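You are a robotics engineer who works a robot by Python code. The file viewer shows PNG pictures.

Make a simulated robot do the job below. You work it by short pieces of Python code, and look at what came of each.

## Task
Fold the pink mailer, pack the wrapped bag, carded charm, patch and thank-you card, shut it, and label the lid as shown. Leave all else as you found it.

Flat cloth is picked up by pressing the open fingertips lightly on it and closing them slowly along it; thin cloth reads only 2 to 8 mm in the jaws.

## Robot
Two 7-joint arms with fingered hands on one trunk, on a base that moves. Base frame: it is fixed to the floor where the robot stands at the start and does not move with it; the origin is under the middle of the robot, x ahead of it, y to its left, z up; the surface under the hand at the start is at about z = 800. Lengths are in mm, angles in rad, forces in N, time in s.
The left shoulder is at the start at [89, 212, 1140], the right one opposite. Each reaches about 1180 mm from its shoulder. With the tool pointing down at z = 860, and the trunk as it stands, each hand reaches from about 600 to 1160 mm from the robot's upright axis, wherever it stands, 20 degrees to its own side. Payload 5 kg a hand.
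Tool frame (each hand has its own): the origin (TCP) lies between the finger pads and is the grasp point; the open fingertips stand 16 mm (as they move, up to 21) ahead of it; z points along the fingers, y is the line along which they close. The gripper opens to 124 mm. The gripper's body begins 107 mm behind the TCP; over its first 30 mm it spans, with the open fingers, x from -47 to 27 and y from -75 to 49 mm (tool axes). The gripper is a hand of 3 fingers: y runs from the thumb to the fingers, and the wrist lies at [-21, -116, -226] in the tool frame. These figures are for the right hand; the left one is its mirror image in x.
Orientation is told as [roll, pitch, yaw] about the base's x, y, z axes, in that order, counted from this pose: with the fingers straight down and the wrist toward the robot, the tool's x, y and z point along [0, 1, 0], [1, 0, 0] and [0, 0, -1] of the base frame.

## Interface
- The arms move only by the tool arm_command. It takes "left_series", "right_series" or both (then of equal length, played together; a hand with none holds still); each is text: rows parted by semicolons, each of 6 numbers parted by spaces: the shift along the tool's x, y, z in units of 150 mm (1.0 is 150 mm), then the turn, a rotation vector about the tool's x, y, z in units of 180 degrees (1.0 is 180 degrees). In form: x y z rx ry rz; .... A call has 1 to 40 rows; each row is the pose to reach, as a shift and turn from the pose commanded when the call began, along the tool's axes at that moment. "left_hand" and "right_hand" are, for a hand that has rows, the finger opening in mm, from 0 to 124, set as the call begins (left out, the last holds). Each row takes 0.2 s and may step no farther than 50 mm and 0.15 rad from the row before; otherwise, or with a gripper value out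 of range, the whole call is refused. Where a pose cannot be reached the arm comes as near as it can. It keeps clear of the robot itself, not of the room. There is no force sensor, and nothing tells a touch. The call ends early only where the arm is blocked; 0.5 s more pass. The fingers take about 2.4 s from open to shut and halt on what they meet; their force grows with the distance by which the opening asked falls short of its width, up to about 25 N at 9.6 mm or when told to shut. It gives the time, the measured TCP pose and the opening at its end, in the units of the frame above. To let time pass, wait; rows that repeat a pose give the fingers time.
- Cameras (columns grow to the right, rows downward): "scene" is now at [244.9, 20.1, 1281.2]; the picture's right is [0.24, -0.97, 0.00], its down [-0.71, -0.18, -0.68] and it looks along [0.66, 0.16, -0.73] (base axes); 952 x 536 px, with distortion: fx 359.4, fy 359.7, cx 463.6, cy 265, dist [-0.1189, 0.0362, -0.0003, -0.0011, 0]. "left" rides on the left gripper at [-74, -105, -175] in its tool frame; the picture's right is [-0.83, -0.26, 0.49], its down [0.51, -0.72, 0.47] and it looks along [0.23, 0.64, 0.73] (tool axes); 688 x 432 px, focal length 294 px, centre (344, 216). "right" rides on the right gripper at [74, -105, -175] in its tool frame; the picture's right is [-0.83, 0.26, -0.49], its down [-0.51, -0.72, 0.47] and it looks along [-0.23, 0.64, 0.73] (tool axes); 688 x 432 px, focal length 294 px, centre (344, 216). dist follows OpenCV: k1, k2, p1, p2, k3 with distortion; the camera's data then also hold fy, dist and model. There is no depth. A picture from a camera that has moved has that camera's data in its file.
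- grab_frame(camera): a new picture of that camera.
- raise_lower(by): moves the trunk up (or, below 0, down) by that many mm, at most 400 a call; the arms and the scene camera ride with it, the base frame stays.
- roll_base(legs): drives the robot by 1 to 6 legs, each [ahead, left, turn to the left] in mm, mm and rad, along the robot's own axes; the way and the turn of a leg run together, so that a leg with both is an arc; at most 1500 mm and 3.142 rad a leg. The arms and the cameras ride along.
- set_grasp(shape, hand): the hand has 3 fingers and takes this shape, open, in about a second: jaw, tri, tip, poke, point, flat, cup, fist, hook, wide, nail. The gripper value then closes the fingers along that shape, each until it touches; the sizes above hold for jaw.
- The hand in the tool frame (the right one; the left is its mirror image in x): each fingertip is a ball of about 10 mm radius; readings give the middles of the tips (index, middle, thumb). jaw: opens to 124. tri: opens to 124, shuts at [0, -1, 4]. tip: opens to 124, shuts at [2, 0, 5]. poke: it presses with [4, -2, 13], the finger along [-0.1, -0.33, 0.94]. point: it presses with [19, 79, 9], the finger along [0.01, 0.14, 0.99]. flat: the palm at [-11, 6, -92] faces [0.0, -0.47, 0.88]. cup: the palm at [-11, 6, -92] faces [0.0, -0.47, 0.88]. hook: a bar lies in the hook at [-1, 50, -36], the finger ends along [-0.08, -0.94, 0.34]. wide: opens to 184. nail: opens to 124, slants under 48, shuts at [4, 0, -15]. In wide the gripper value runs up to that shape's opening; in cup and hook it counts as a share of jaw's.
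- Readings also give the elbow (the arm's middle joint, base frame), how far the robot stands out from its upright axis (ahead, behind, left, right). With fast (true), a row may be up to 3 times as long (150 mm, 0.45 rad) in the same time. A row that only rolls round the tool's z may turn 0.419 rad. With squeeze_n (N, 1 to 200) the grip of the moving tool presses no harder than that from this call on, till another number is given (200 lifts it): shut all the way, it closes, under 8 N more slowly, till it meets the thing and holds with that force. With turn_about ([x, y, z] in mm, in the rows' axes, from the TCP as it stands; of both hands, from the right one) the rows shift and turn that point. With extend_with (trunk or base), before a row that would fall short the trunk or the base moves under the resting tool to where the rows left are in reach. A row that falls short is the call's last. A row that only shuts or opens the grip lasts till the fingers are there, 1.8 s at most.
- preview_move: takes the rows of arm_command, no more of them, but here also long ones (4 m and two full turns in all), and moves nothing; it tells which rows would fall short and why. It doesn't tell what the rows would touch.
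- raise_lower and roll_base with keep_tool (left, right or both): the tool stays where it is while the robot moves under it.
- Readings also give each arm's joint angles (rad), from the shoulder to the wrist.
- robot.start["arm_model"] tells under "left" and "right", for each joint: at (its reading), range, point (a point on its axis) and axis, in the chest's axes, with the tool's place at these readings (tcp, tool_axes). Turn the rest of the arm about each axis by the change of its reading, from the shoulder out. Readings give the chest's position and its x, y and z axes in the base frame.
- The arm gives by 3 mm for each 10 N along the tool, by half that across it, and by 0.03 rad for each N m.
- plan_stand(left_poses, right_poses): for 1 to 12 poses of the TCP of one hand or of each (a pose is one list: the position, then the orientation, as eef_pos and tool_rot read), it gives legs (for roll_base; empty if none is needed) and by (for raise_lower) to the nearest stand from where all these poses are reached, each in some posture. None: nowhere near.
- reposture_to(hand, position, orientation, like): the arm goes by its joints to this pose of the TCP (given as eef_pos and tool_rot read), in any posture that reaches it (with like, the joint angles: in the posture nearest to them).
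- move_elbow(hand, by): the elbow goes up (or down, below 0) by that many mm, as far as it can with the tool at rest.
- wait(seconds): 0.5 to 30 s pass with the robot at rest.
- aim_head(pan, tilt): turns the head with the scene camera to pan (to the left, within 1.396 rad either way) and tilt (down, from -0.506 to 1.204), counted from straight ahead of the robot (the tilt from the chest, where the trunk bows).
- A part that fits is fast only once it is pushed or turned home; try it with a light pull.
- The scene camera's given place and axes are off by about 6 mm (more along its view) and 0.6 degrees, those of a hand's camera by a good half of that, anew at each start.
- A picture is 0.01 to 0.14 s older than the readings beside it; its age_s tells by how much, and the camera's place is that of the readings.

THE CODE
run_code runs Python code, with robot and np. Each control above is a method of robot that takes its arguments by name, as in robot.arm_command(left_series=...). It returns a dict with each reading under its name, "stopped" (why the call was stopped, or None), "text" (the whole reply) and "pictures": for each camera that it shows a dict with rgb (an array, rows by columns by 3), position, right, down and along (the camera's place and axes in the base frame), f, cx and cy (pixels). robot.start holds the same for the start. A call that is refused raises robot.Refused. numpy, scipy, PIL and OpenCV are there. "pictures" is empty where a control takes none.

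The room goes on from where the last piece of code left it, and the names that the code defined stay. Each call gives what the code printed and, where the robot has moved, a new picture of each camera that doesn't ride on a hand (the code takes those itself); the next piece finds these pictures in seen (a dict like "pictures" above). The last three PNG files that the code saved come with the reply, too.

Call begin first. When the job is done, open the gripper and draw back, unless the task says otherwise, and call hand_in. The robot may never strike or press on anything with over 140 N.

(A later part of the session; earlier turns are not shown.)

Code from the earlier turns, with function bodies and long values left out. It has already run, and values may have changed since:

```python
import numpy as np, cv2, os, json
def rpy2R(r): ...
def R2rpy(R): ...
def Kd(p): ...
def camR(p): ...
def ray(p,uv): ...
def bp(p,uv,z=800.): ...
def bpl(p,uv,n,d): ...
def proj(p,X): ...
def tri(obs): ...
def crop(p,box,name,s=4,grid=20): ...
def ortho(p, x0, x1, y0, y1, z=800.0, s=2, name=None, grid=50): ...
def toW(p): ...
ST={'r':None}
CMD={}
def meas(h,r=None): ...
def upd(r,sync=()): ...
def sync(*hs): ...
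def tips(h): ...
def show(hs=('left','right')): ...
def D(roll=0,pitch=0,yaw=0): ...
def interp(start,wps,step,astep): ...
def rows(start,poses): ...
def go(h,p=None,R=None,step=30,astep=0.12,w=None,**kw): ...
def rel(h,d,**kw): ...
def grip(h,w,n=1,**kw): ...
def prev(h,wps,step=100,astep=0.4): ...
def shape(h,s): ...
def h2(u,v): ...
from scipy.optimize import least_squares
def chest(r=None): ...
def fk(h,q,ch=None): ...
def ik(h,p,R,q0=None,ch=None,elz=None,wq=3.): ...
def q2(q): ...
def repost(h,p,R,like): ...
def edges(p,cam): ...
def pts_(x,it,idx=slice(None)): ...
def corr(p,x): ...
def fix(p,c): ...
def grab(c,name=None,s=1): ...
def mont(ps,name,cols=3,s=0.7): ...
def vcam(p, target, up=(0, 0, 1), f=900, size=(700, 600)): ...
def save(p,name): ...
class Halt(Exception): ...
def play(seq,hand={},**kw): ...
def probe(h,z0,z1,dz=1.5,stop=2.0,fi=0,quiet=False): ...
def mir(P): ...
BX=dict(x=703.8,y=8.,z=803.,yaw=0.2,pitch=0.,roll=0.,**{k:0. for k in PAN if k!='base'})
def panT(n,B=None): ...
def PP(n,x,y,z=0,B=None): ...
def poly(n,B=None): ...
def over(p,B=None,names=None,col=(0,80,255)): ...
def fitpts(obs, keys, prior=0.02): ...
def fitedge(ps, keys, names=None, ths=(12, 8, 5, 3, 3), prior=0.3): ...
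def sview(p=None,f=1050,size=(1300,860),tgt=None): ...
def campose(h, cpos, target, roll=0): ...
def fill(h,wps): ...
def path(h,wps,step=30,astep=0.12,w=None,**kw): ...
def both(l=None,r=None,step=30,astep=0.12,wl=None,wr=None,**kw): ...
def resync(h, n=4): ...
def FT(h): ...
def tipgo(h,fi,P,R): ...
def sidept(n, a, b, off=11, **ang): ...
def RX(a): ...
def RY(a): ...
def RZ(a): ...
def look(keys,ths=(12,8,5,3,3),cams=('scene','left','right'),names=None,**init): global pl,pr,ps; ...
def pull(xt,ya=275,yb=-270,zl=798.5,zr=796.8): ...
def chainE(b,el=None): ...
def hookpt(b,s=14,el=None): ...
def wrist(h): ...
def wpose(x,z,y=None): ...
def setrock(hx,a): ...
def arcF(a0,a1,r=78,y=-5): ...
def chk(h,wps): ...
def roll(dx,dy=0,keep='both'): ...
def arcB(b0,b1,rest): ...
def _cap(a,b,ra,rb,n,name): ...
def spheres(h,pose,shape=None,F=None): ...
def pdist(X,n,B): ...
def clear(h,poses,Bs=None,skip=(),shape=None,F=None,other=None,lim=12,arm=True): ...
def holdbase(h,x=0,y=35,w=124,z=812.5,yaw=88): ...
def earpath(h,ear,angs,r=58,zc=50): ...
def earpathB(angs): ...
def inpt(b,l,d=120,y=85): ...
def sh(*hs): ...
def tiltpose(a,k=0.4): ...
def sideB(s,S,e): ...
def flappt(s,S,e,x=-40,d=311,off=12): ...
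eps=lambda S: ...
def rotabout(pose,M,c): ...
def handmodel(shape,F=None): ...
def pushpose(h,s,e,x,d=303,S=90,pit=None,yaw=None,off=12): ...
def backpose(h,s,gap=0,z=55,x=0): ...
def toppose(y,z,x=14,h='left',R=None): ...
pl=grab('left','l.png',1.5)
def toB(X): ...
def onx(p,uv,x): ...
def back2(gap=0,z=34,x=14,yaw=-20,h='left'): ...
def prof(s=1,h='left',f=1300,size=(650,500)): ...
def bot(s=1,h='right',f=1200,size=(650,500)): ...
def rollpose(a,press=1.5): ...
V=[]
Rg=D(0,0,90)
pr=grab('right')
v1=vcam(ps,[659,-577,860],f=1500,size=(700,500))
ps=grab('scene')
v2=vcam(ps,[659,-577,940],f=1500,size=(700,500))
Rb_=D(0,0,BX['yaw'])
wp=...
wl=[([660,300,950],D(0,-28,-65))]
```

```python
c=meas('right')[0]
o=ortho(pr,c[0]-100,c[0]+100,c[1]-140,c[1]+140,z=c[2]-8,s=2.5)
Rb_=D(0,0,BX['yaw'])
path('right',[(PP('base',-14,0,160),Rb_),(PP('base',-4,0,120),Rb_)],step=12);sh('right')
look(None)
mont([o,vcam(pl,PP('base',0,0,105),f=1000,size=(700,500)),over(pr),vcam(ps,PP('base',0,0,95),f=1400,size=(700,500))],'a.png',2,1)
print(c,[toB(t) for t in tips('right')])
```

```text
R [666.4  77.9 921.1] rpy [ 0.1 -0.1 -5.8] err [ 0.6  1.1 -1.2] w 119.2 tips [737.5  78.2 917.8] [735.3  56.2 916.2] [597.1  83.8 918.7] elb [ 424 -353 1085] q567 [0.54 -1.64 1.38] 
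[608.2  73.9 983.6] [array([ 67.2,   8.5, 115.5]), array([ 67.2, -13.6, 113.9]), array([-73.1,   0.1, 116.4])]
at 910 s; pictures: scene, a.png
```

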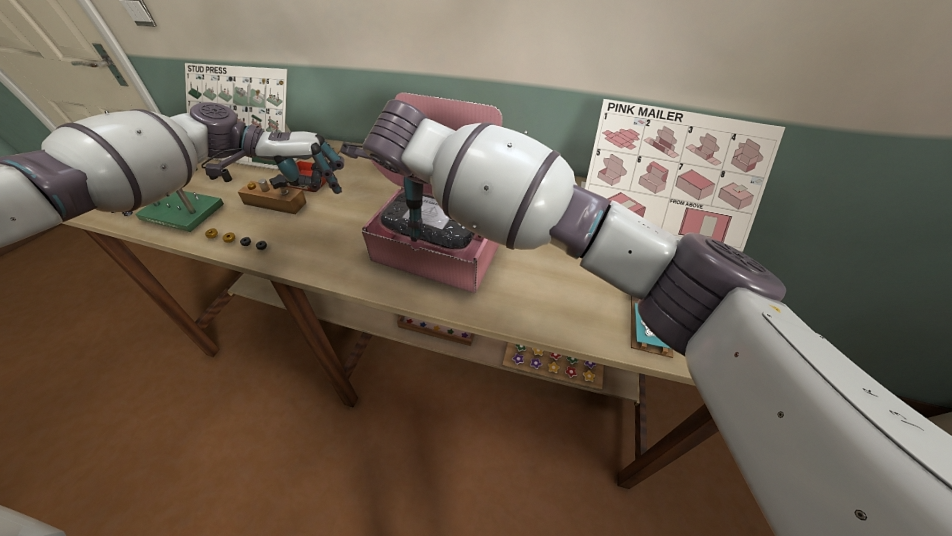

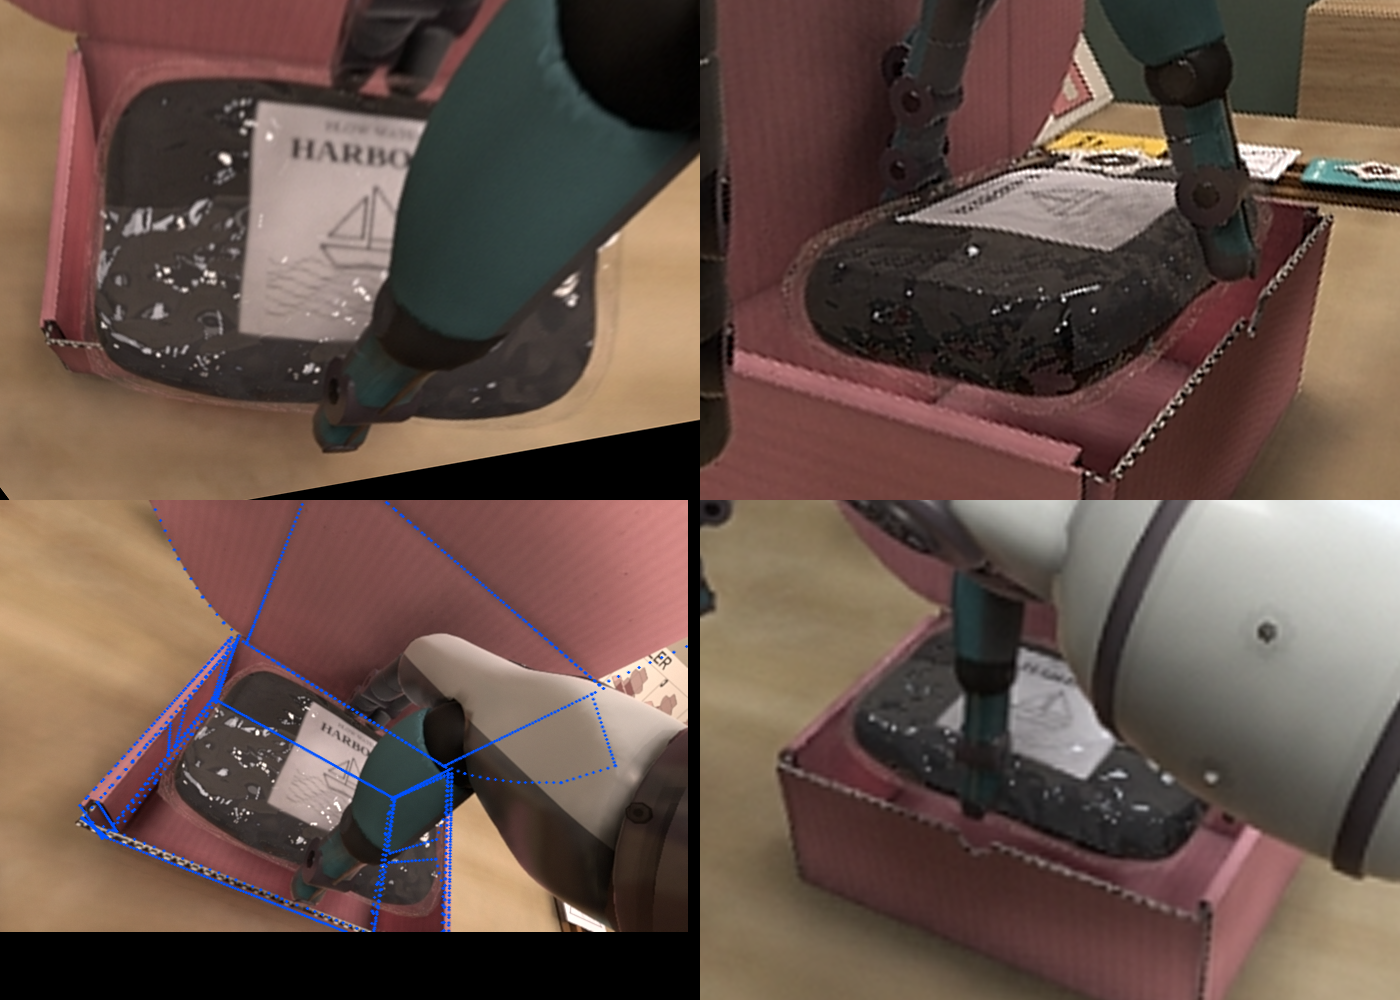

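```python
ims=[]
for z in (108,98,90,82):
    go('right',PP('base',-2,0,z),Rb_,step=6);m=meas('right')[0];e=m-CMD['right'][0];print(z,'err',e,ST['r']['right_width'],[toB(t) for t in tips('right')])
    if z in (98,82): ims+=[vcam(grab('left'),PP('base',0,0,95),f=1000,size=(700,500)),vcam(grab('right'),PP('base',-60,50,90),f=600,size=(700,500))]
    if e[2]>3: break
look(['x','y','yaw','F','B','lid'],ths=(8,5,3))
mont(ims,'a.png',2,1)
```

```text
108 err [ 0.9 -0.7  0.3] 119.2 [array([ 69.7,   6.7, 105.1]), array([ 69.7, -15.4, 103.4]), array([-70.6,  -1.7, 105.9])]
98 err [ 0.4 -0.9 -0.2] 119.2 [array([69.2,  6.5, 94.4]), array([ 69.2, -15.6,  92.8]), array([-71.1,  -1.9,  95.5])]
90 err [ 0.4 -0.6  4.7] 122.3 [array([68.7,  7.1, 89.5]), array([ 68.5, -17.1,  88.4]), array([-72.2,   0.5,  92.6])]
{'x': 675.5, 'y': 75.5, 'yaw': -4.8, 'F': 83.9, 'B': 88.1, 'lid': 1.2} n 619 med 1.26
at 912 s; pictures: scene, a.png
```

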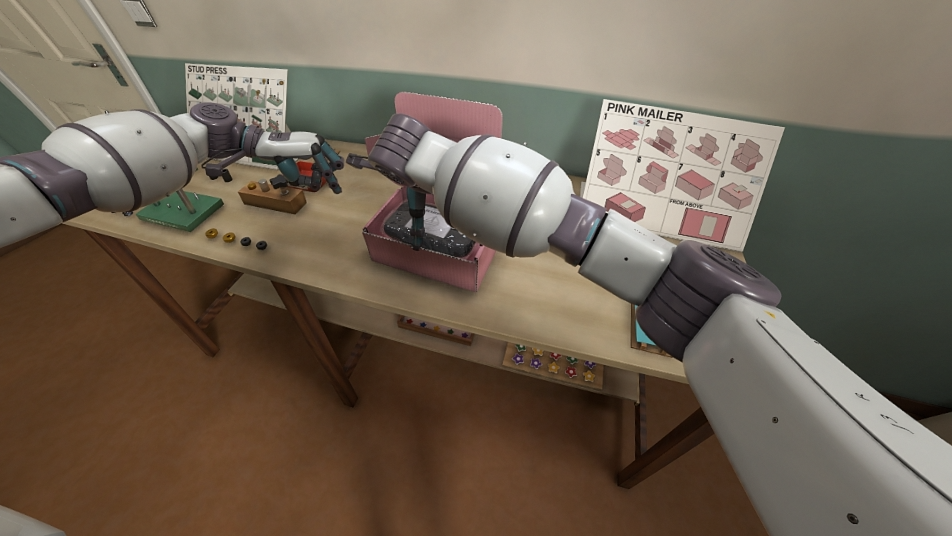

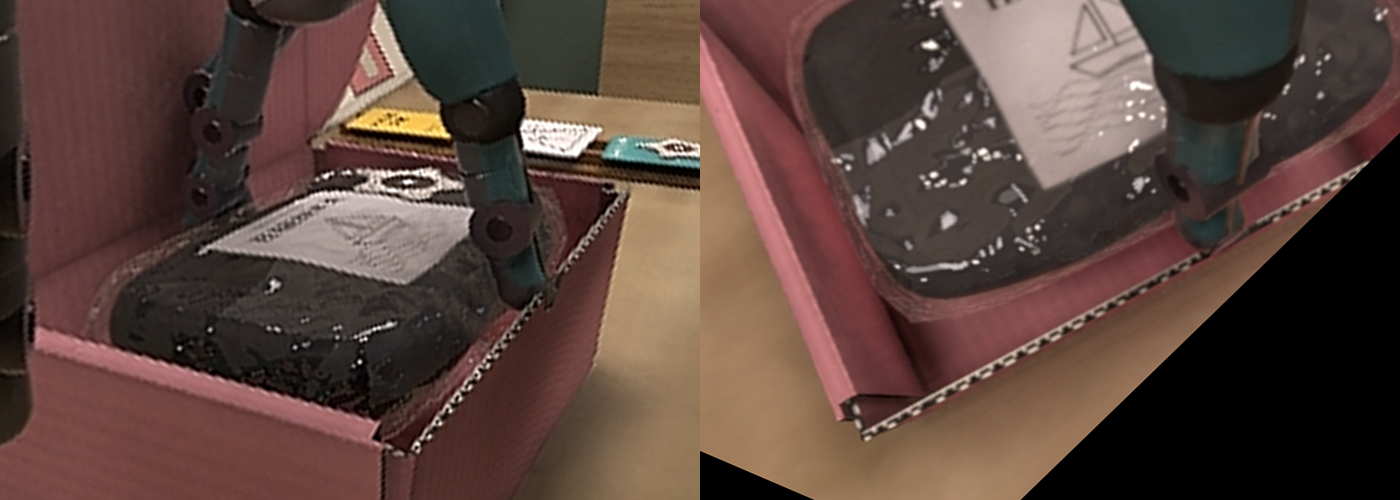

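```python
BX.update(x=672,y=76,yaw=-5.3,F=85,B=86.5)
fb=np.array([-3.,70,4])
def bagpose(xf,zf,pit,y=0):
    R=D(0,pit,BX['yaw']);return (PP('base',xf,y-3,zf)-R@fb,R)
path('right',[bagpose(66,108,0),bagpose(65,130,-8),bagpose(65,148,-17)],step=7,astep=0.05);sh('right')
look(['x','y','yaw','F','B','lid'],ths=(8,5,3,3))
print([toB(t) for t in tips('right')])
mont([over(vcam(pl,PP('base',0,0,85),f=900,size=(700,500))),over(pr),over(vcam(ps,PP('base',0,0,95),f=1300,size=(700,500)))],'a.png',2,1)
```

```text
R [669.8  77.4 932.6] rpy [ -0.  -17.1  -5.7] err [ 0.9  1.1 -1.1] w 121.1 tips [738.6  78.8 949.5] [736.6  55.7 947.7] [603.7  84.3 908.6] elb [ 428 -363 1087] q567 [0.29 -1.64 1.51] 
{'x': 674.1, 'y': 74.1, 'yaw': -4.3, 'F': 85.0, 'B': 87.6, 'lid': -0.7} n 569 med 1.06
[array([ 63.9,   9.5, 147.2]), array([ 63.7, -13.6, 145.4]), array([-71. ,   4.8, 106.3])]
at 915 s; pictures: scene, a.png
```

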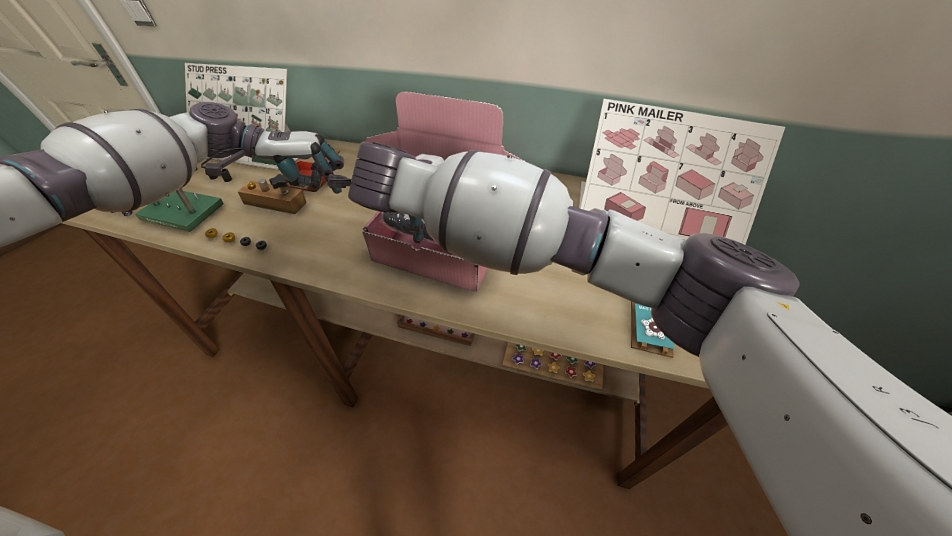

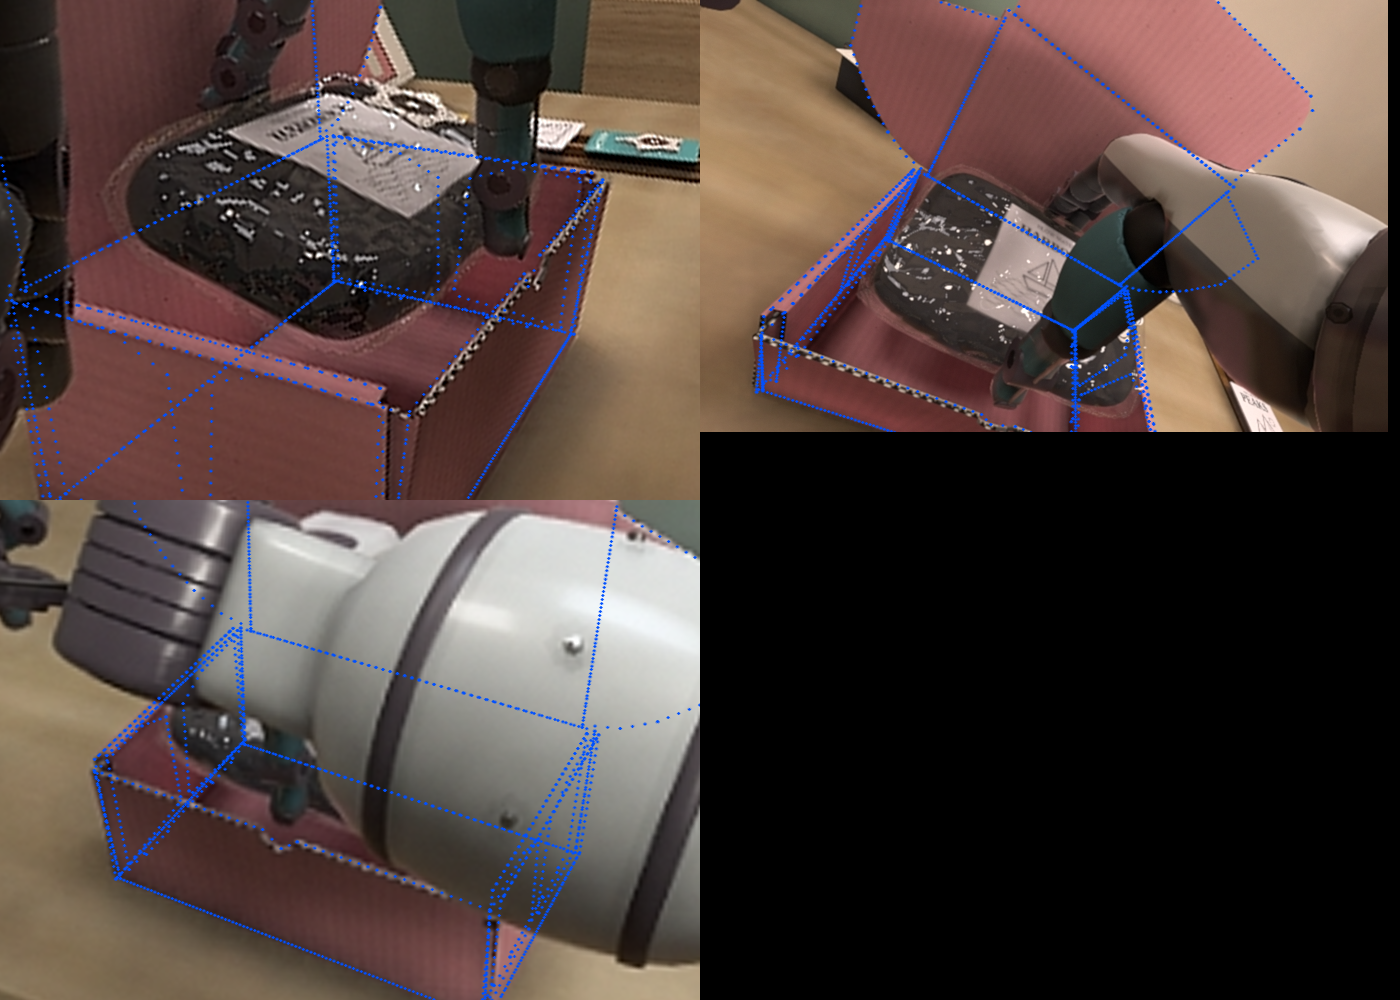

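```python
BX.update(x=673.5,y=75,yaw=-4.7)
ims=[]
for z in (136,124,112,100,90,82,75):
    go('right',*bagpose(65.5,z,-17),step=7);m=meas('right')[0];e=m-CMD['right'][0];print(z,'err',e,ST['r']['right_width'],*[toB(t) for t in tips('right')])
    if z in (112,): ims+=[vcam(grab('left'),PP('base',0,0,85),f=1000,size=(700,500)),vcam(grab('right'),PP('base',-40,30,70),f=600,size=(700,500))]
    if e[2]>2.2: break
look(['x','y','yaw','F','B','lid'],ths=(8,5,3))
ims+=[vcam(pl,PP('base',0,0,85),f=1000,size=(700,500)),vcam(pr,PP('base',-40,30,70),f=600,size=(700,500))]
mont(ims,'a.png',2,1)
```

```text
136 err [ 0.3  1.3 -1.8] 121.1 [ 65.9   9.1 134.4] [ 66.1 -14.  132.6] [-68.9   2.1  93.7]
124 err [ 1.2  0.9 -0.7] 121.2 [ 66.8   8.6 123.5] [ 67.  -14.5 121.7] [-68.    1.9  82.8]
112 err [ 1.7  2.2 -0.5] 121.2 [ 67.2  10.1 111.7] [ 67.4 -13.  109.9] [-67.6   3.1  71. ]
100 err [ 0.4  1.  -0.9] 121.2 [66.   8.7 99.3] [ 66.2 -14.4  97.5] [-68.8   2.   58.6]
90 err [1.2 0.8 0.4] 121.2 [66.9  8.5 90.6] [ 67.  -14.6  88.8] [-68.    1.8  49.9]
82 err [-1.1  0.6 -0.4] 121.2 [64.5  8.3 81.8] [ 64.7 -14.8  80. ] [-70.3   1.3  41.1]
75 err [ 0.3  0.2 -0.3] 121.2 [66.   8.  74.9] [ 66.2 -15.1  73.1] [-68.8   1.   34.2]
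{'x': 670.4, 'y': 75.5, 'yaw': -4.7, 'F': 86.0, 'B': 86.0, 'lid': 1.9} n 476 med 0.98
at 920 s; pictures: scene, a.png
```

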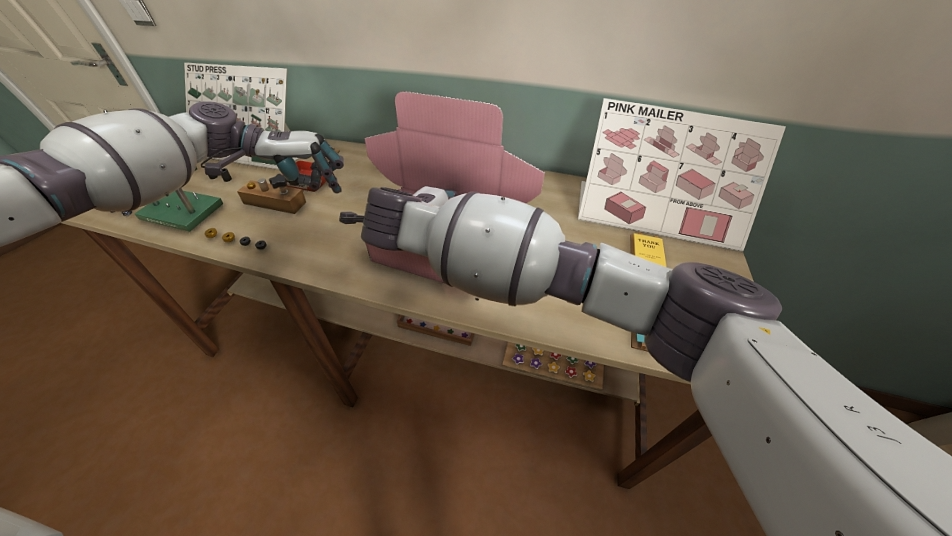

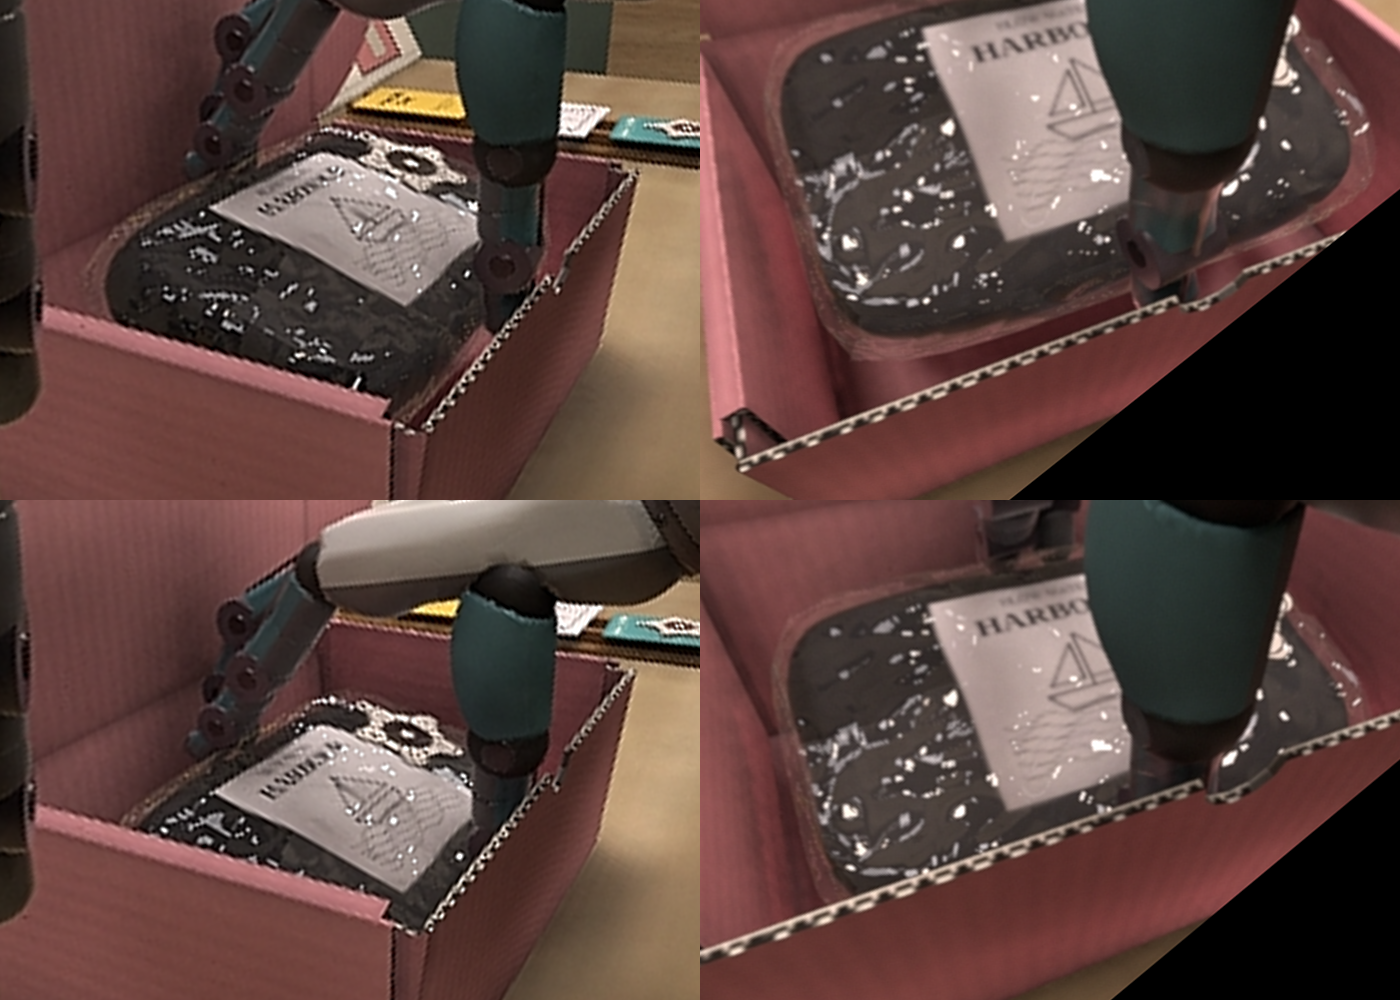

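```python
BX.update(x=672,y=75.3,yaw=-4.7)
for z in (70,66,62,58):
    go('right',*bagpose(66,z,-17),step=4);m=meas('right')[0];e=m-CMD['right'][0];print(z,'err',e,ST['r']['right_width'],*[toB(t) for t in tips('right')])
    if e[2]>1.6: break
rel('right',[0,0,2])
grip('right',127,3);print(ST['r']['right_width'],*[toB(t) for t in tips('right')])
look(None)
mont([vcam(pl,PP('base',0,0,85),f=1000,size=(700,500)),vcam(pr,PP('base',-40,30,70),f=600,size=(700,500))],'a.png',2,1)
```

```text
70 err [ 1.4 -0.5 -0.6] 121.2 [67.3  7.2 69.3] [ 67.5 -15.4  68.7] [-67.2   0.4  28.9]
66 err [ 0.7 -1.4  2. ] 121.2 [66.7  6.2 67.6] [ 66.9 -16.4  67. ] [-67.9  -0.5  27.8]
116.7 [67.1  7.1 68.8] [ 68.4 -17.1  68.5] [-68.6  -0.2  28.4]
at 924 s; pictures: scene, a.png
```

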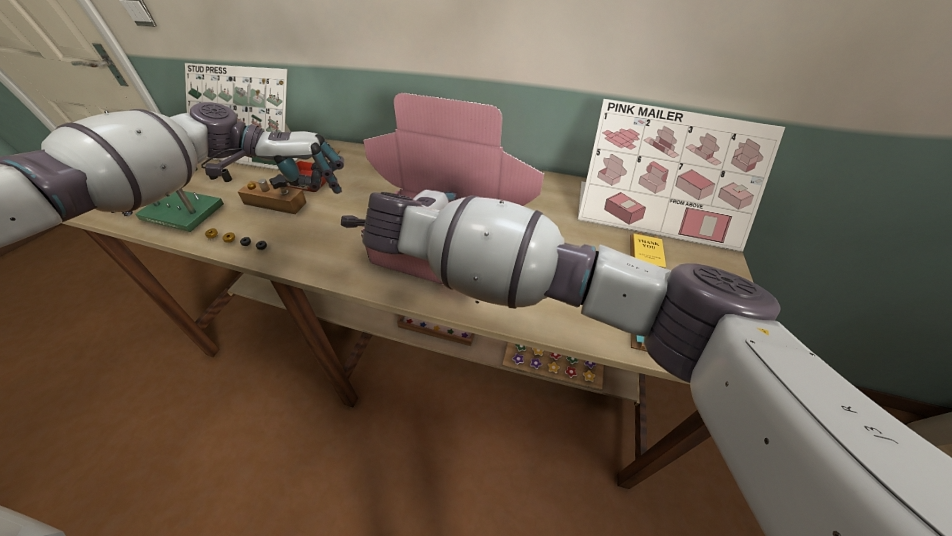

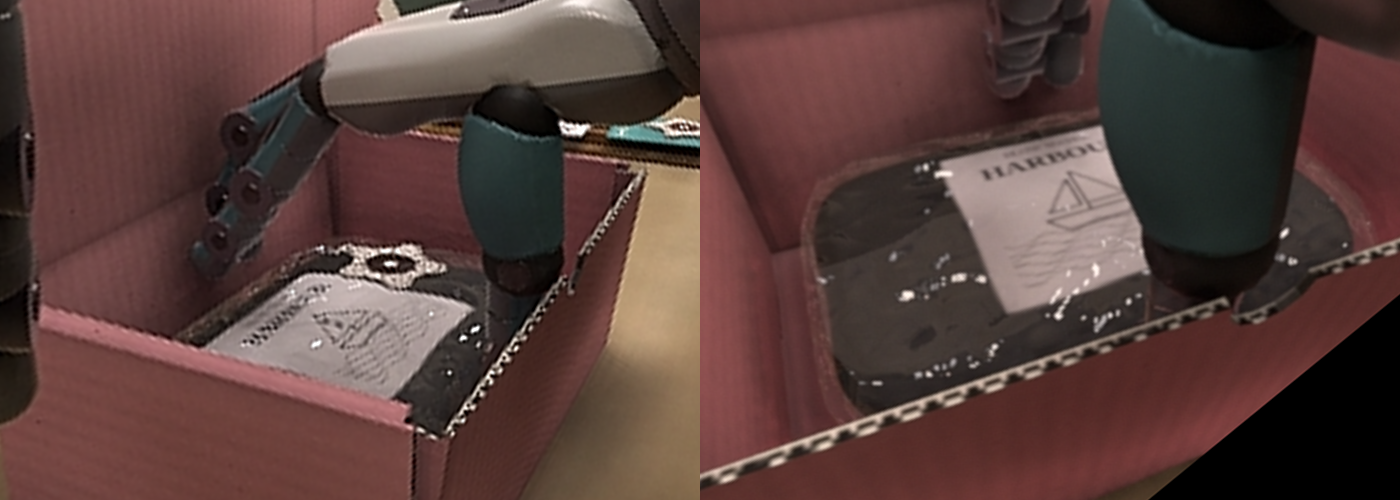

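```python
rel('right',[0,0,36],step=6,w=120);sh('right')
grip('right',100,1)
path('right',[(CMD['right'][0]+[0,0,60],None),(CMD['right'][0]+[-40,-60,110],D(0,-10,0))],step=15)
look(['x','y','yaw','F','B','lid'],ths=(8,5,3))
mont([vcam(pl,PP('base',0,0,65),f=1000,size=(700,500)),over(pr),pr],'a.png',2,1)
```

```text
R [668.8  77.1 890.5] rpy [ -0.1 -17.   -5.2] err [-1.1  1.7  0.8] w 122.7 tips [732.7  79.2 903.6] [734.6  56.2 906. ] [602.9  83.3 866.6] elb [ 420 -367 1066] q567 [0.26 -1.59 1.54] 
{'x': 665.9, 'y': 75.2, 'yaw': -4.0, 'F': 85.7, 'B': 85.3, 'lid': 3.0} n 882 med 0.85
at 929 s; pictures: scene, a.png
```

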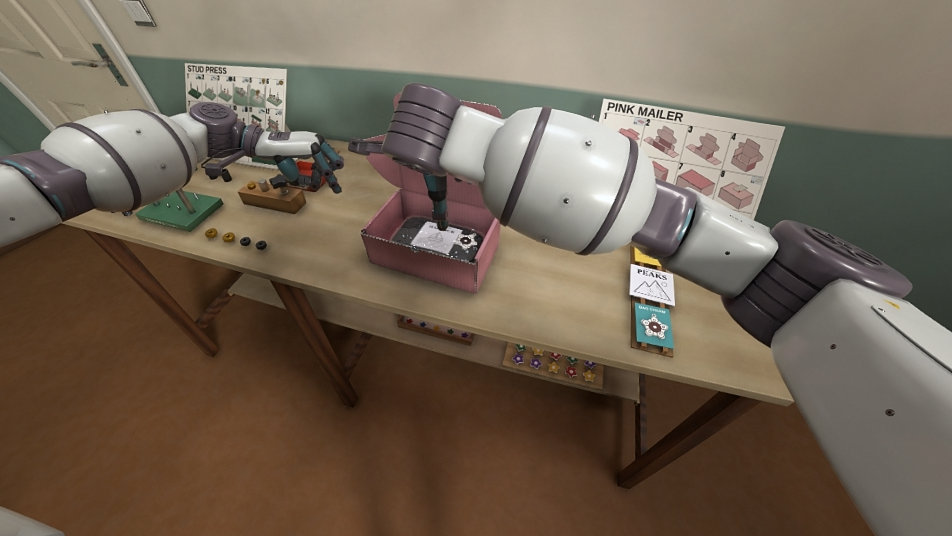

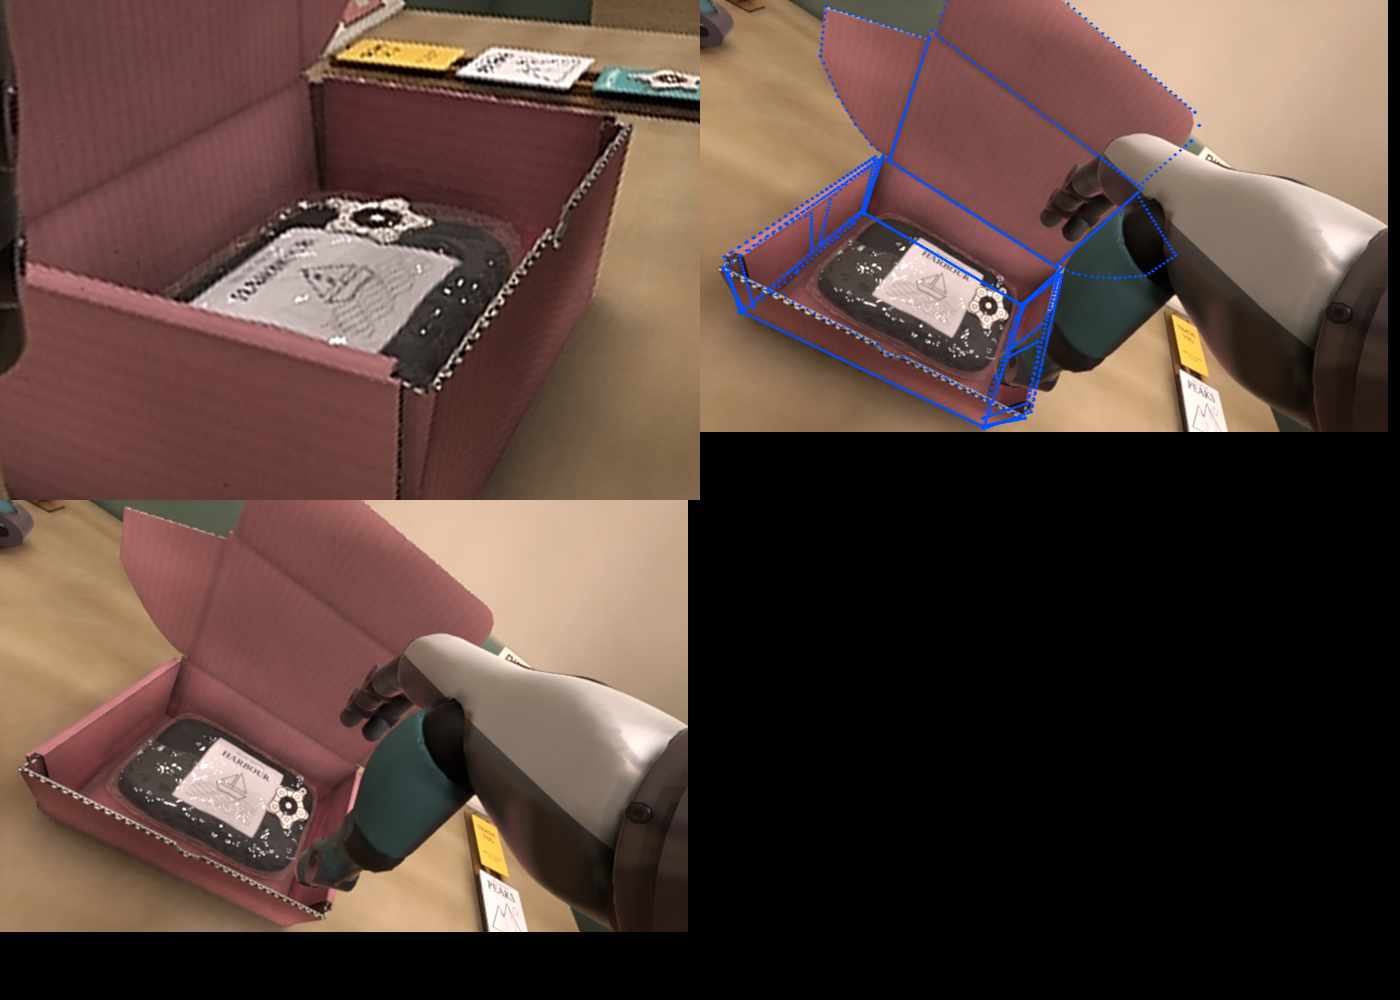

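```python
def fitrect(ps,x0,fixed=(),ths=(6,4,3,2,2),quiet=False,feat=None,minG=18):
    # x: cx,cy,z,yaw,lenx,leny,pitch,roll
    x0=np.array(list(x0)+[0,0][:8-len(x0)],float);x=x0.copy()
    A=[];Dv=[]
    for t in np.linspace(-.44,.44,14):
        for s in (-.5,.5): A+=[(t,s),(s,t)];Dv+=[(1,0),(0,1)]
    A=np.array(A);Dv=np.array(Dv,float)
    def W(x,d=0):
        L=A*x[4:6]+d*Dv;return np.c_[L,np.zeros(len(L))]@(RZ(x[3])@RY(x[6])@RX(x[7])).T+x[:3]
    free=[i for i in range(8) if i not in fixed]
    ims=[cv2.GaussianBlur(p['rgb'].astype('f4'),(0,0),0.7) for p in ps]
    for th in ths:
        X=W(x);X2=W(x,1);M=[]
        for p,im in zip(ps,ims):
            uv=proj(p,X);t=proj(p,X2)-uv;t/=np.linalg.norm(t,axis=1,keepdims=True);nr=np.c_[-t[:,1],t[:,0]]
            ok=(uv[:,0]>6)&(uv[:,1]>6)&(uv[:,0]<im.shape[1]-6)&(uv[:,1]<im.shape[0]-6)&((X-p['position'])@p['along']>30)
            mm=np.linalg.norm(X-p['position'],axis=1)/p['f']
            ss=np.linspace(-1,1,41)[None]*np.maximum(th/mm,2)[:,None];Q=uv[:,None]+ss[...,None]*nr[:,None]
            g=lambda d:cv2.remap(im,(Q[...,0]+d*nr[:,None,0]).astype('f4'),(Q[...,1]+d*nr[:,None,1]).astype('f4'),cv2.INTER_LINEAR)
            G=np.linalg.norm(g(.8)-g(-.8),axis=2)*(1-.3*np.linspace(-1,1,41)**2)
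            if feat is not None: G=G*(feat(g(2.2))^feat(g(-2.2)))
            k=ok&(G.max(1)>minG);j=G.argmax(1)
            if k.sum()>1: M.append((p,k,Q[np.arange(len(X)),j][k],nr[k],mm[k]))
        def f(v):
            y=x.copy();y[free]=v;X=W(y)
            return np.concatenate([((proj(p,X[k])-q)*n).sum(1)*mm for p,k,q,n,mm in M]+[0.03*(v-x0[free])])
        s=least_squares(f,x[free],loss='cauchy',f_scale=max(.6,th/4));x[free]=s.x
    if not quiet: print(x,'n',[int(m[1].sum()) for m in M],'med %.2f'%np.median(abs(s.fun)))
    return x
def rectpts(x): return np.array([(a*x[4]/2,b*x[5]/2,0) for a,b in ((-1,-1),(-1,1),(1,1),(1,-1))])@(RZ(x[3])@RY(x[6])@RX(x[7])).T+x[:3]
def drawrect(p,x,col=(0,80,255),im=None):
    im=np.ascontiguousarray(p['rgb'].copy()) if im is None else im;P=rectpts(x)
    for a,b in zip(P,np.roll(P,-1,0)):
        for u,v in proj(p,a+(b-a)*np.linspace(0,1,20)[:,None]):
            if 0<=u<im.shape[1] and 0<=v<im.shape[0]: cv2.circle(im,(int(u*8),int(v*8)),9,col,-1,cv2.LINE_AA,3)
    return im
teal=lambda c:(c[...,1]>c[...,0]+15)&(c[...,1]>90);white=lambda c:(c[...,2]>170);yel=lambda c:(c[...,0]>190)&(c[...,2]<90)
CH=fitrect(V,[595,-404,816,0,95,72],fixed=(6,7),feat=teal)
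PA=fitrect(V,[701,-407,817,0,97,97],fixed=(6,7),feat=white)
TY=fitrect(V,[815,-408,817,0,102,70],fixed=(6,7),feat=yel)
ims=[]
for p in V:
    v=vcam(p,[690,-405,817],f=520,size=(520,460));im=drawrect(v,CH);drawrect(v,PA,im=im);drawrect(v,TY,im=im);ims.append(im)
ims.append(ortho(pr,570,760,-60,210,z=830,s=1.9))
mont(ims,'a.png',3,1)
```

```text
[ 592.6 -404.9  819.5    0.9   94.7   69.7    0.     0. ] n [15, 23, 56, 56] med 0.33
[ 701.7 -407.7  820.9   -3.1   94.2   93.6    0.     0. ] n [48, 56, 56, 56] med 0.31
[ 815.3 -408.   818.7   -0.1  100.1   70.2    0.     0. ] n [55, 46, 56, 42] med 0.40
at 929 s; pictures: a.png
```

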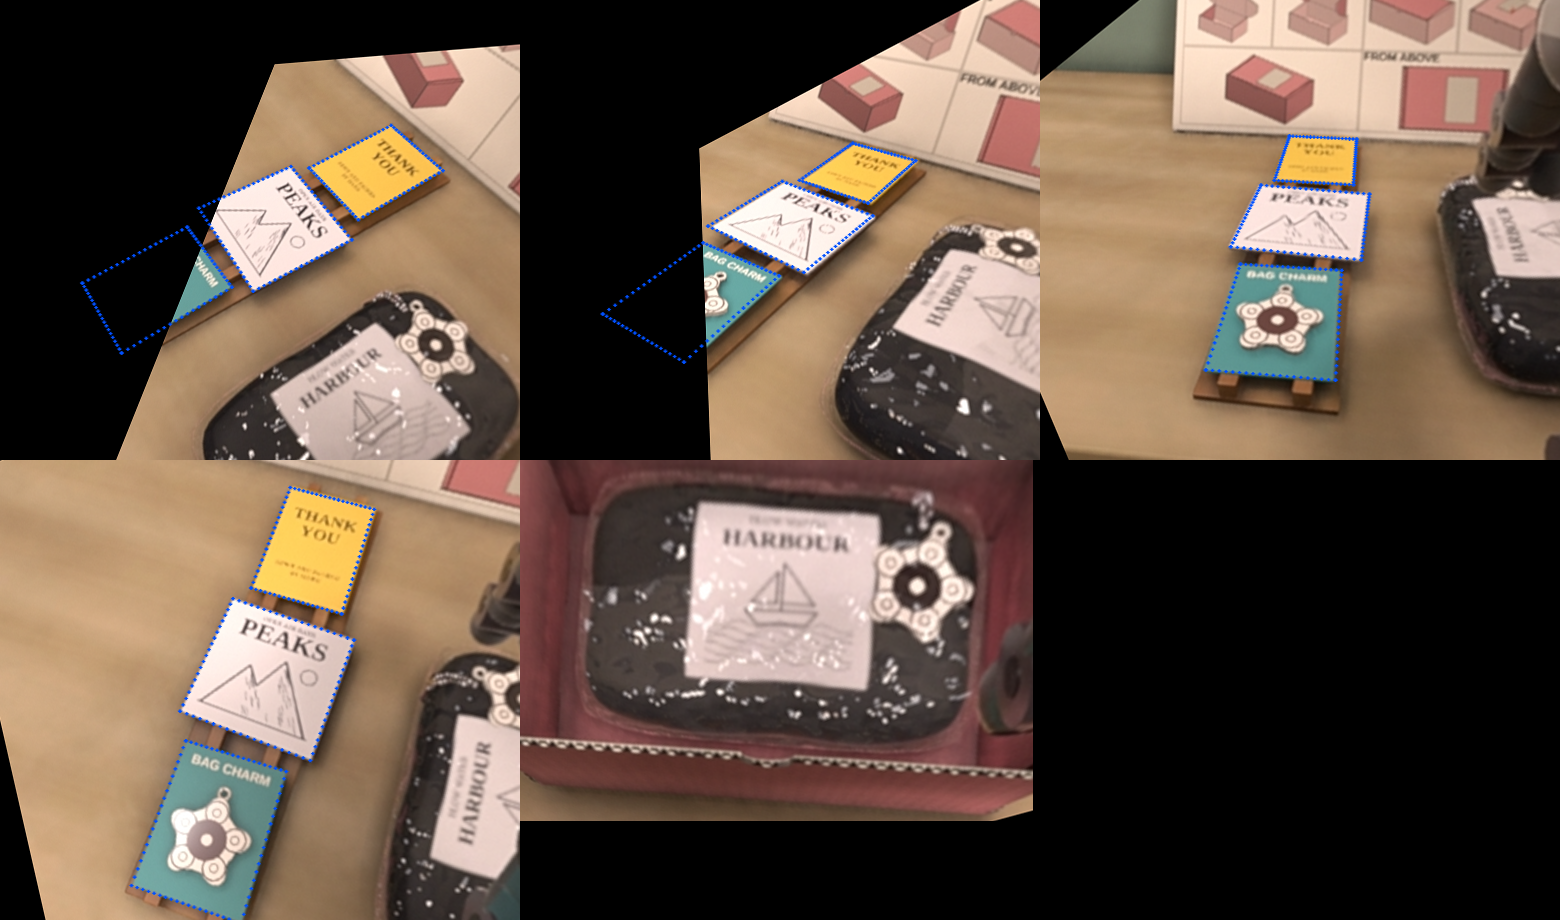

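```python
Rg=D(0,0,90+CH[3])
wp=[([610,-200,1000],D(0,-5,45)),([CH[0]-2,CH[1],900],Rg)];chk('right',wp)
path('right',wp,step=30,astep=0.13);shape('right','jaw');upd(robot.aim_head(pan=-0.1,tilt=0.8))
for w in (68,92,84):
    grip('right',w,2);print(w,ST['r']['right_width'],*FT('right'))
resync('right',4)
go('right',[CH[0]-2,CH[1],850],Rg,step=15);sh('right')
ps=grab('scene');pr=grab('right')
print(fitrect([ps,pr],CH,fixed=(2,4,5,6,7),feat=teal))
mont([drawrect(vcam(ps,CH[:3],f=1800,size=(688,500)),CH),drawrect(pr,CH)],'a.png',2,1)
```

```text
68 67.4 [ 7.7 43.4  5.2] [-15.3  43.9   4.8] [  0.4 -45.1   4.7]
92 93.3 [ 8.7 55.1  5.4] [-15.8  54.6   5.7] [  0.4 -56.6   3.6]
84 83.8 [ 7.5 51.3  5.1] [-16.2  51.    5.1] [ -0.2 -53.2   4.9]
R [ 589.7 -405.4  852.8] rpy [-0.1  0.2 91. ] err [-0.9 -0.5  2.8] w 83.7 tips [ 581.4 -354.3  847.5] [ 605.1 -354.2  847.6] [ 590.9 -458.6  848.1] elb [ 245 -765 1105] q567 [1.83 -1.16 -1.05] 
[ 590.8 -404.4  819.5    1.2   94.7   69.7    0.     0. ] n [52, 32] med 0.45
[ 590.8 -404.4  819.5    1.2   94.7   69.7    0.     0. ]
at 943 s; pictures: scene, a.png
```

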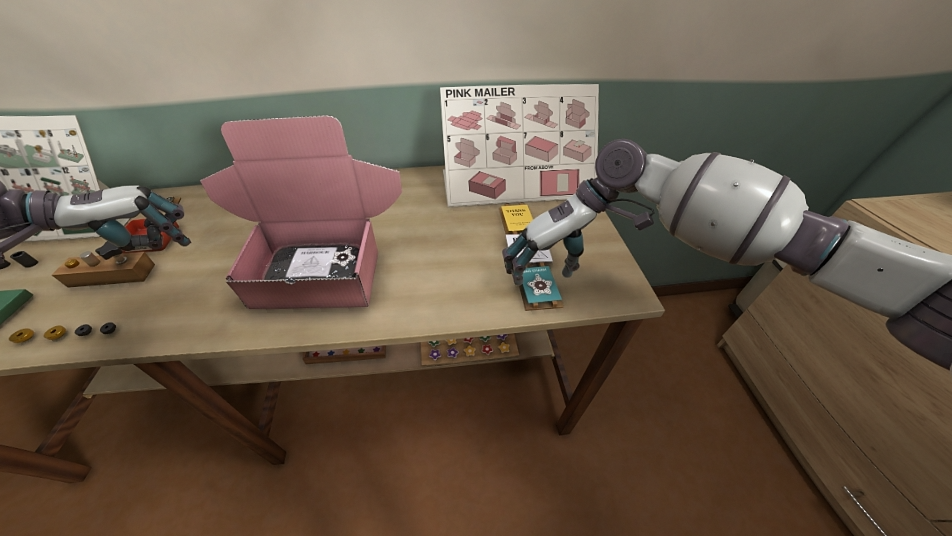

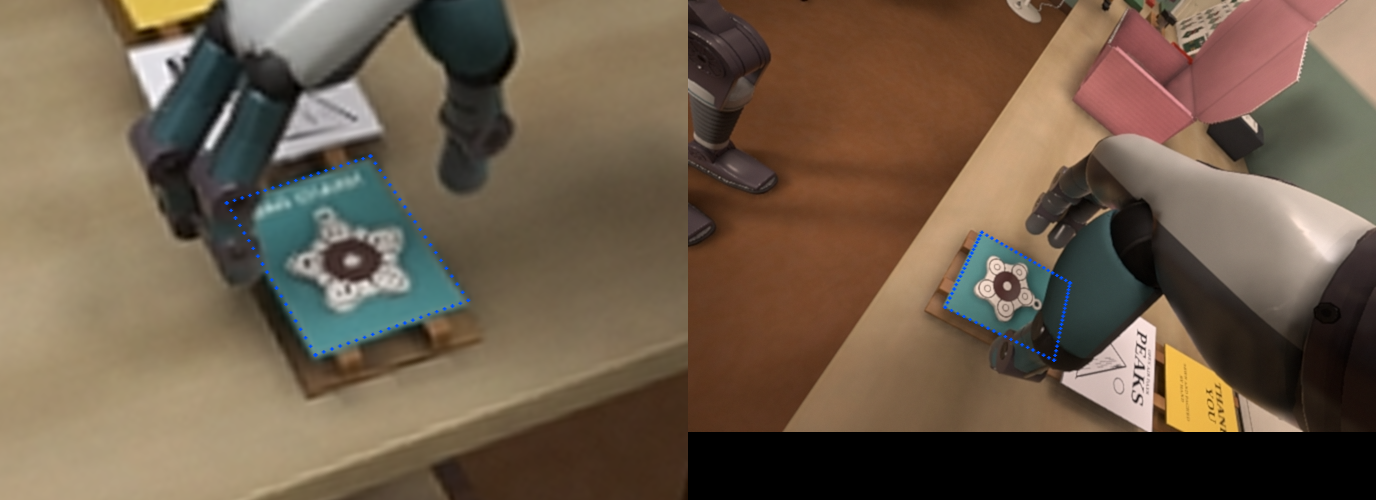

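```python
def pickcard(C,zball,w0,sq=7):
    R=D(0,0,90+C[3]);resync('right',3)
    go('right',[C[0]-2.5,C[1]+0.8,zball+5+9],R,step=10,w=w0);resync('right',3)
    go('right',[C[0]-2.5,C[1]+0.8,zball+5],R,step=5);sh('right')
    grip('right',C[5]-16,3,squeeze_n=sq);sh('right')
    rel('right',[0,0,24],step=6);sh('right')
    ps=grab('scene');pr=grab('right');c=meas('right')[0]
    mont([vcam(ps,c,f=1800,size=(688,500)),vcam(pr,c,f=700,size=(688,500))],'a.png',2,1)
pickcard(CH,817.5,84)
```

```text
R [ 588.5 -403.9  823. ] rpy [ 0.4 -0.3 90.5] err [-1.6  0.2  0.5] w 83.7 tips [ 580.5 -352.6  818.3] [ 604.2 -352.7  818.1] [ 589.2 -457.1  817.8] elb [ 245 -765 1097] q567 [1.84 -1.13 -1.07] 
R [ 588.6 -402.3  823.9] rpy [ 0.2 -0.4 90.6] err [-1.5  1.7  1.4] w 64.5 tips [ 580.7 -361.2  819.5] [ 604.4 -360.7  818.5] [ 588.8 -447.2  819.4] elb [ 248 -763 1098] q567 [1.84 -1.13 -1.07] 
R [ 589.5 -402.1  847.6] rpy [ 0.2 -0.4 90.6] err [-0.6  2.   1.1] w 51.7 tips [ 580.7 -365.7  842.7] [ 603.8 -365.6  842.2] [ 589.1 -438.3  843.3] elb [ 245 -768 1104] q567 [1.84 -1.15 -1.04]
at 950 s; pictures: scene, a.png
```

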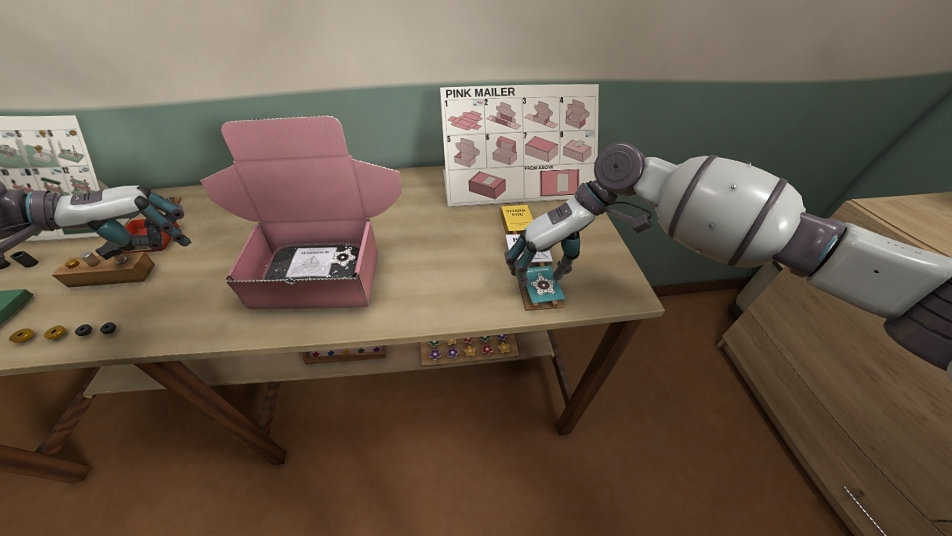

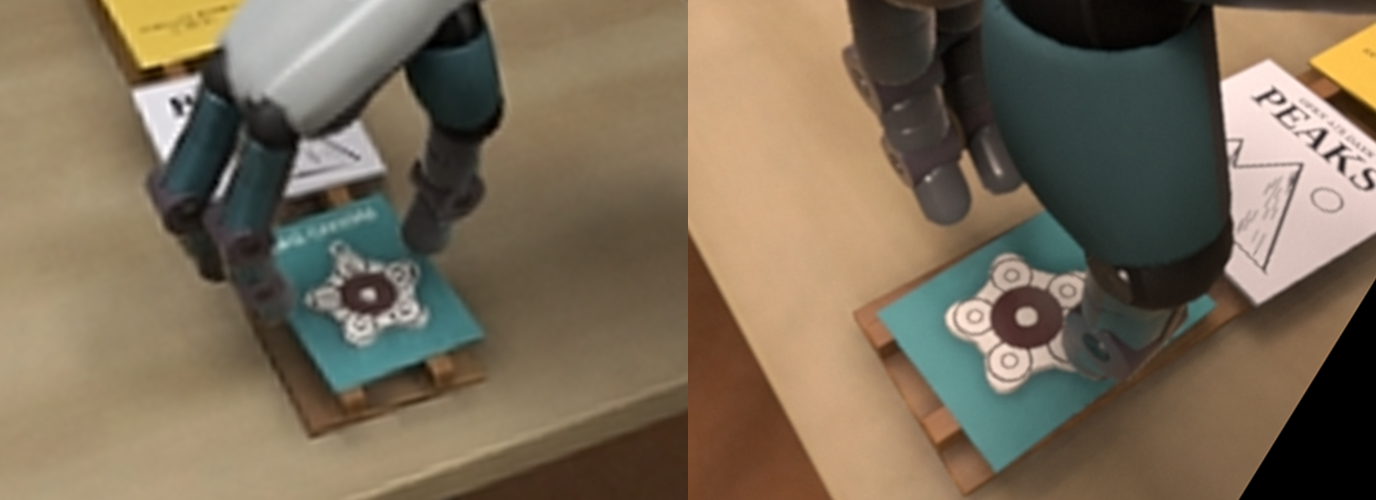

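```python
grip('right',88,1)
ps=grab('scene');pr=grab('right')
CH=fitrect([ps,pr],CH+[0,-6,0,0,0,0,0,0],fixed=(4,5,6,7),feat=teal,ths=(10,6,4,3,2))
mont([drawrect(vcam(ps,CH[:3],f=1800,size=(688,500)),CH),drawrect(vcam(pr,CH[:3],f=700,size=(688,500)),CH)],'b.png',2,1)
def pickcard(C,zball,w0,sq=7,lift=24):
    R=D(0,0,90+C[3]);resync('right',2)
    go('right',[C[0]-2.5,C[1]+0.8,zball+5+12],R,step=10,w=w0);resync('right',3)
    go('right',[C[0]-2.5,C[1]+0.8,zball+5],R,step=5);sh('right')
    grip('right',C[5]-14,3,squeeze_n=sq);sh('right')
    for d in (4,lift-4):
        rel('right',[0,0,d],step=4);sh('right')
    ps=grab('scene');pr=grab('right');c=meas('right')[0]
    mont([vcam(ps,c,f=1800,size=(688,500)),vcam(pr,c,f=700,size=(688,500))],'a.png',2,1)
assert abs(CH[1]+410)<6 and abs(CH[3])<6
pickcard(CH,813,86,8)
```

```text
[ 590.8 -409.5  820.     2.8   94.7   69.7    0.     0. ] n [51, 31] med 0.18
R [ 586.5 -407.6  817.9] rpy [-0.1 -0.1 92.8] err [-1.8  1.1 -0.1] w 86.4 tips [ 575.9 -356.   813.4] [ 599.6 -354.   812.2] [ 588.6 -461.5  814.2] elb [ 241 -762 1092] q567 [1.83 -1.15 -1.12] 
R [ 586.3 -407.4  818.2] rpy [-0.1 -0.1 92.8] err [-2.   1.3  0.2] w 57.5 tips [ 575.4 -371.7  813.2] [ 601.1 -367.6  813.1] [ 588.7 -447.5  813.9] elb [ 241 -762 1092] q567 [1.83 -1.15 -1.12] 
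R [ 589.  -410.   822.3] rpy [-0.1 -0.1 92.8] err [ 0.7 -1.3  0.3] w 56.5 tips [ 578.1 -374.4  817.3] [ 603.1 -372.7  817.2] [ 591.4 -450.7  819.1] elb [ 249 -759 1090] q567 [1.84 -1.16 -1.12] 
R [ 588.6 -408.5  842.7] rpy [-0.1  0.  92.8] err [0.4 0.2 0.7] w 55.0 tips [ 577.8 -372.9  837.6] [ 602.8 -371.8  837.9] [ 589.6 -449.7  839. ] elb [ 245 -767 1101] q567 [1.85 -1.17 -1.10]
at 958 s; pictures: scene, b.png, a.png
```

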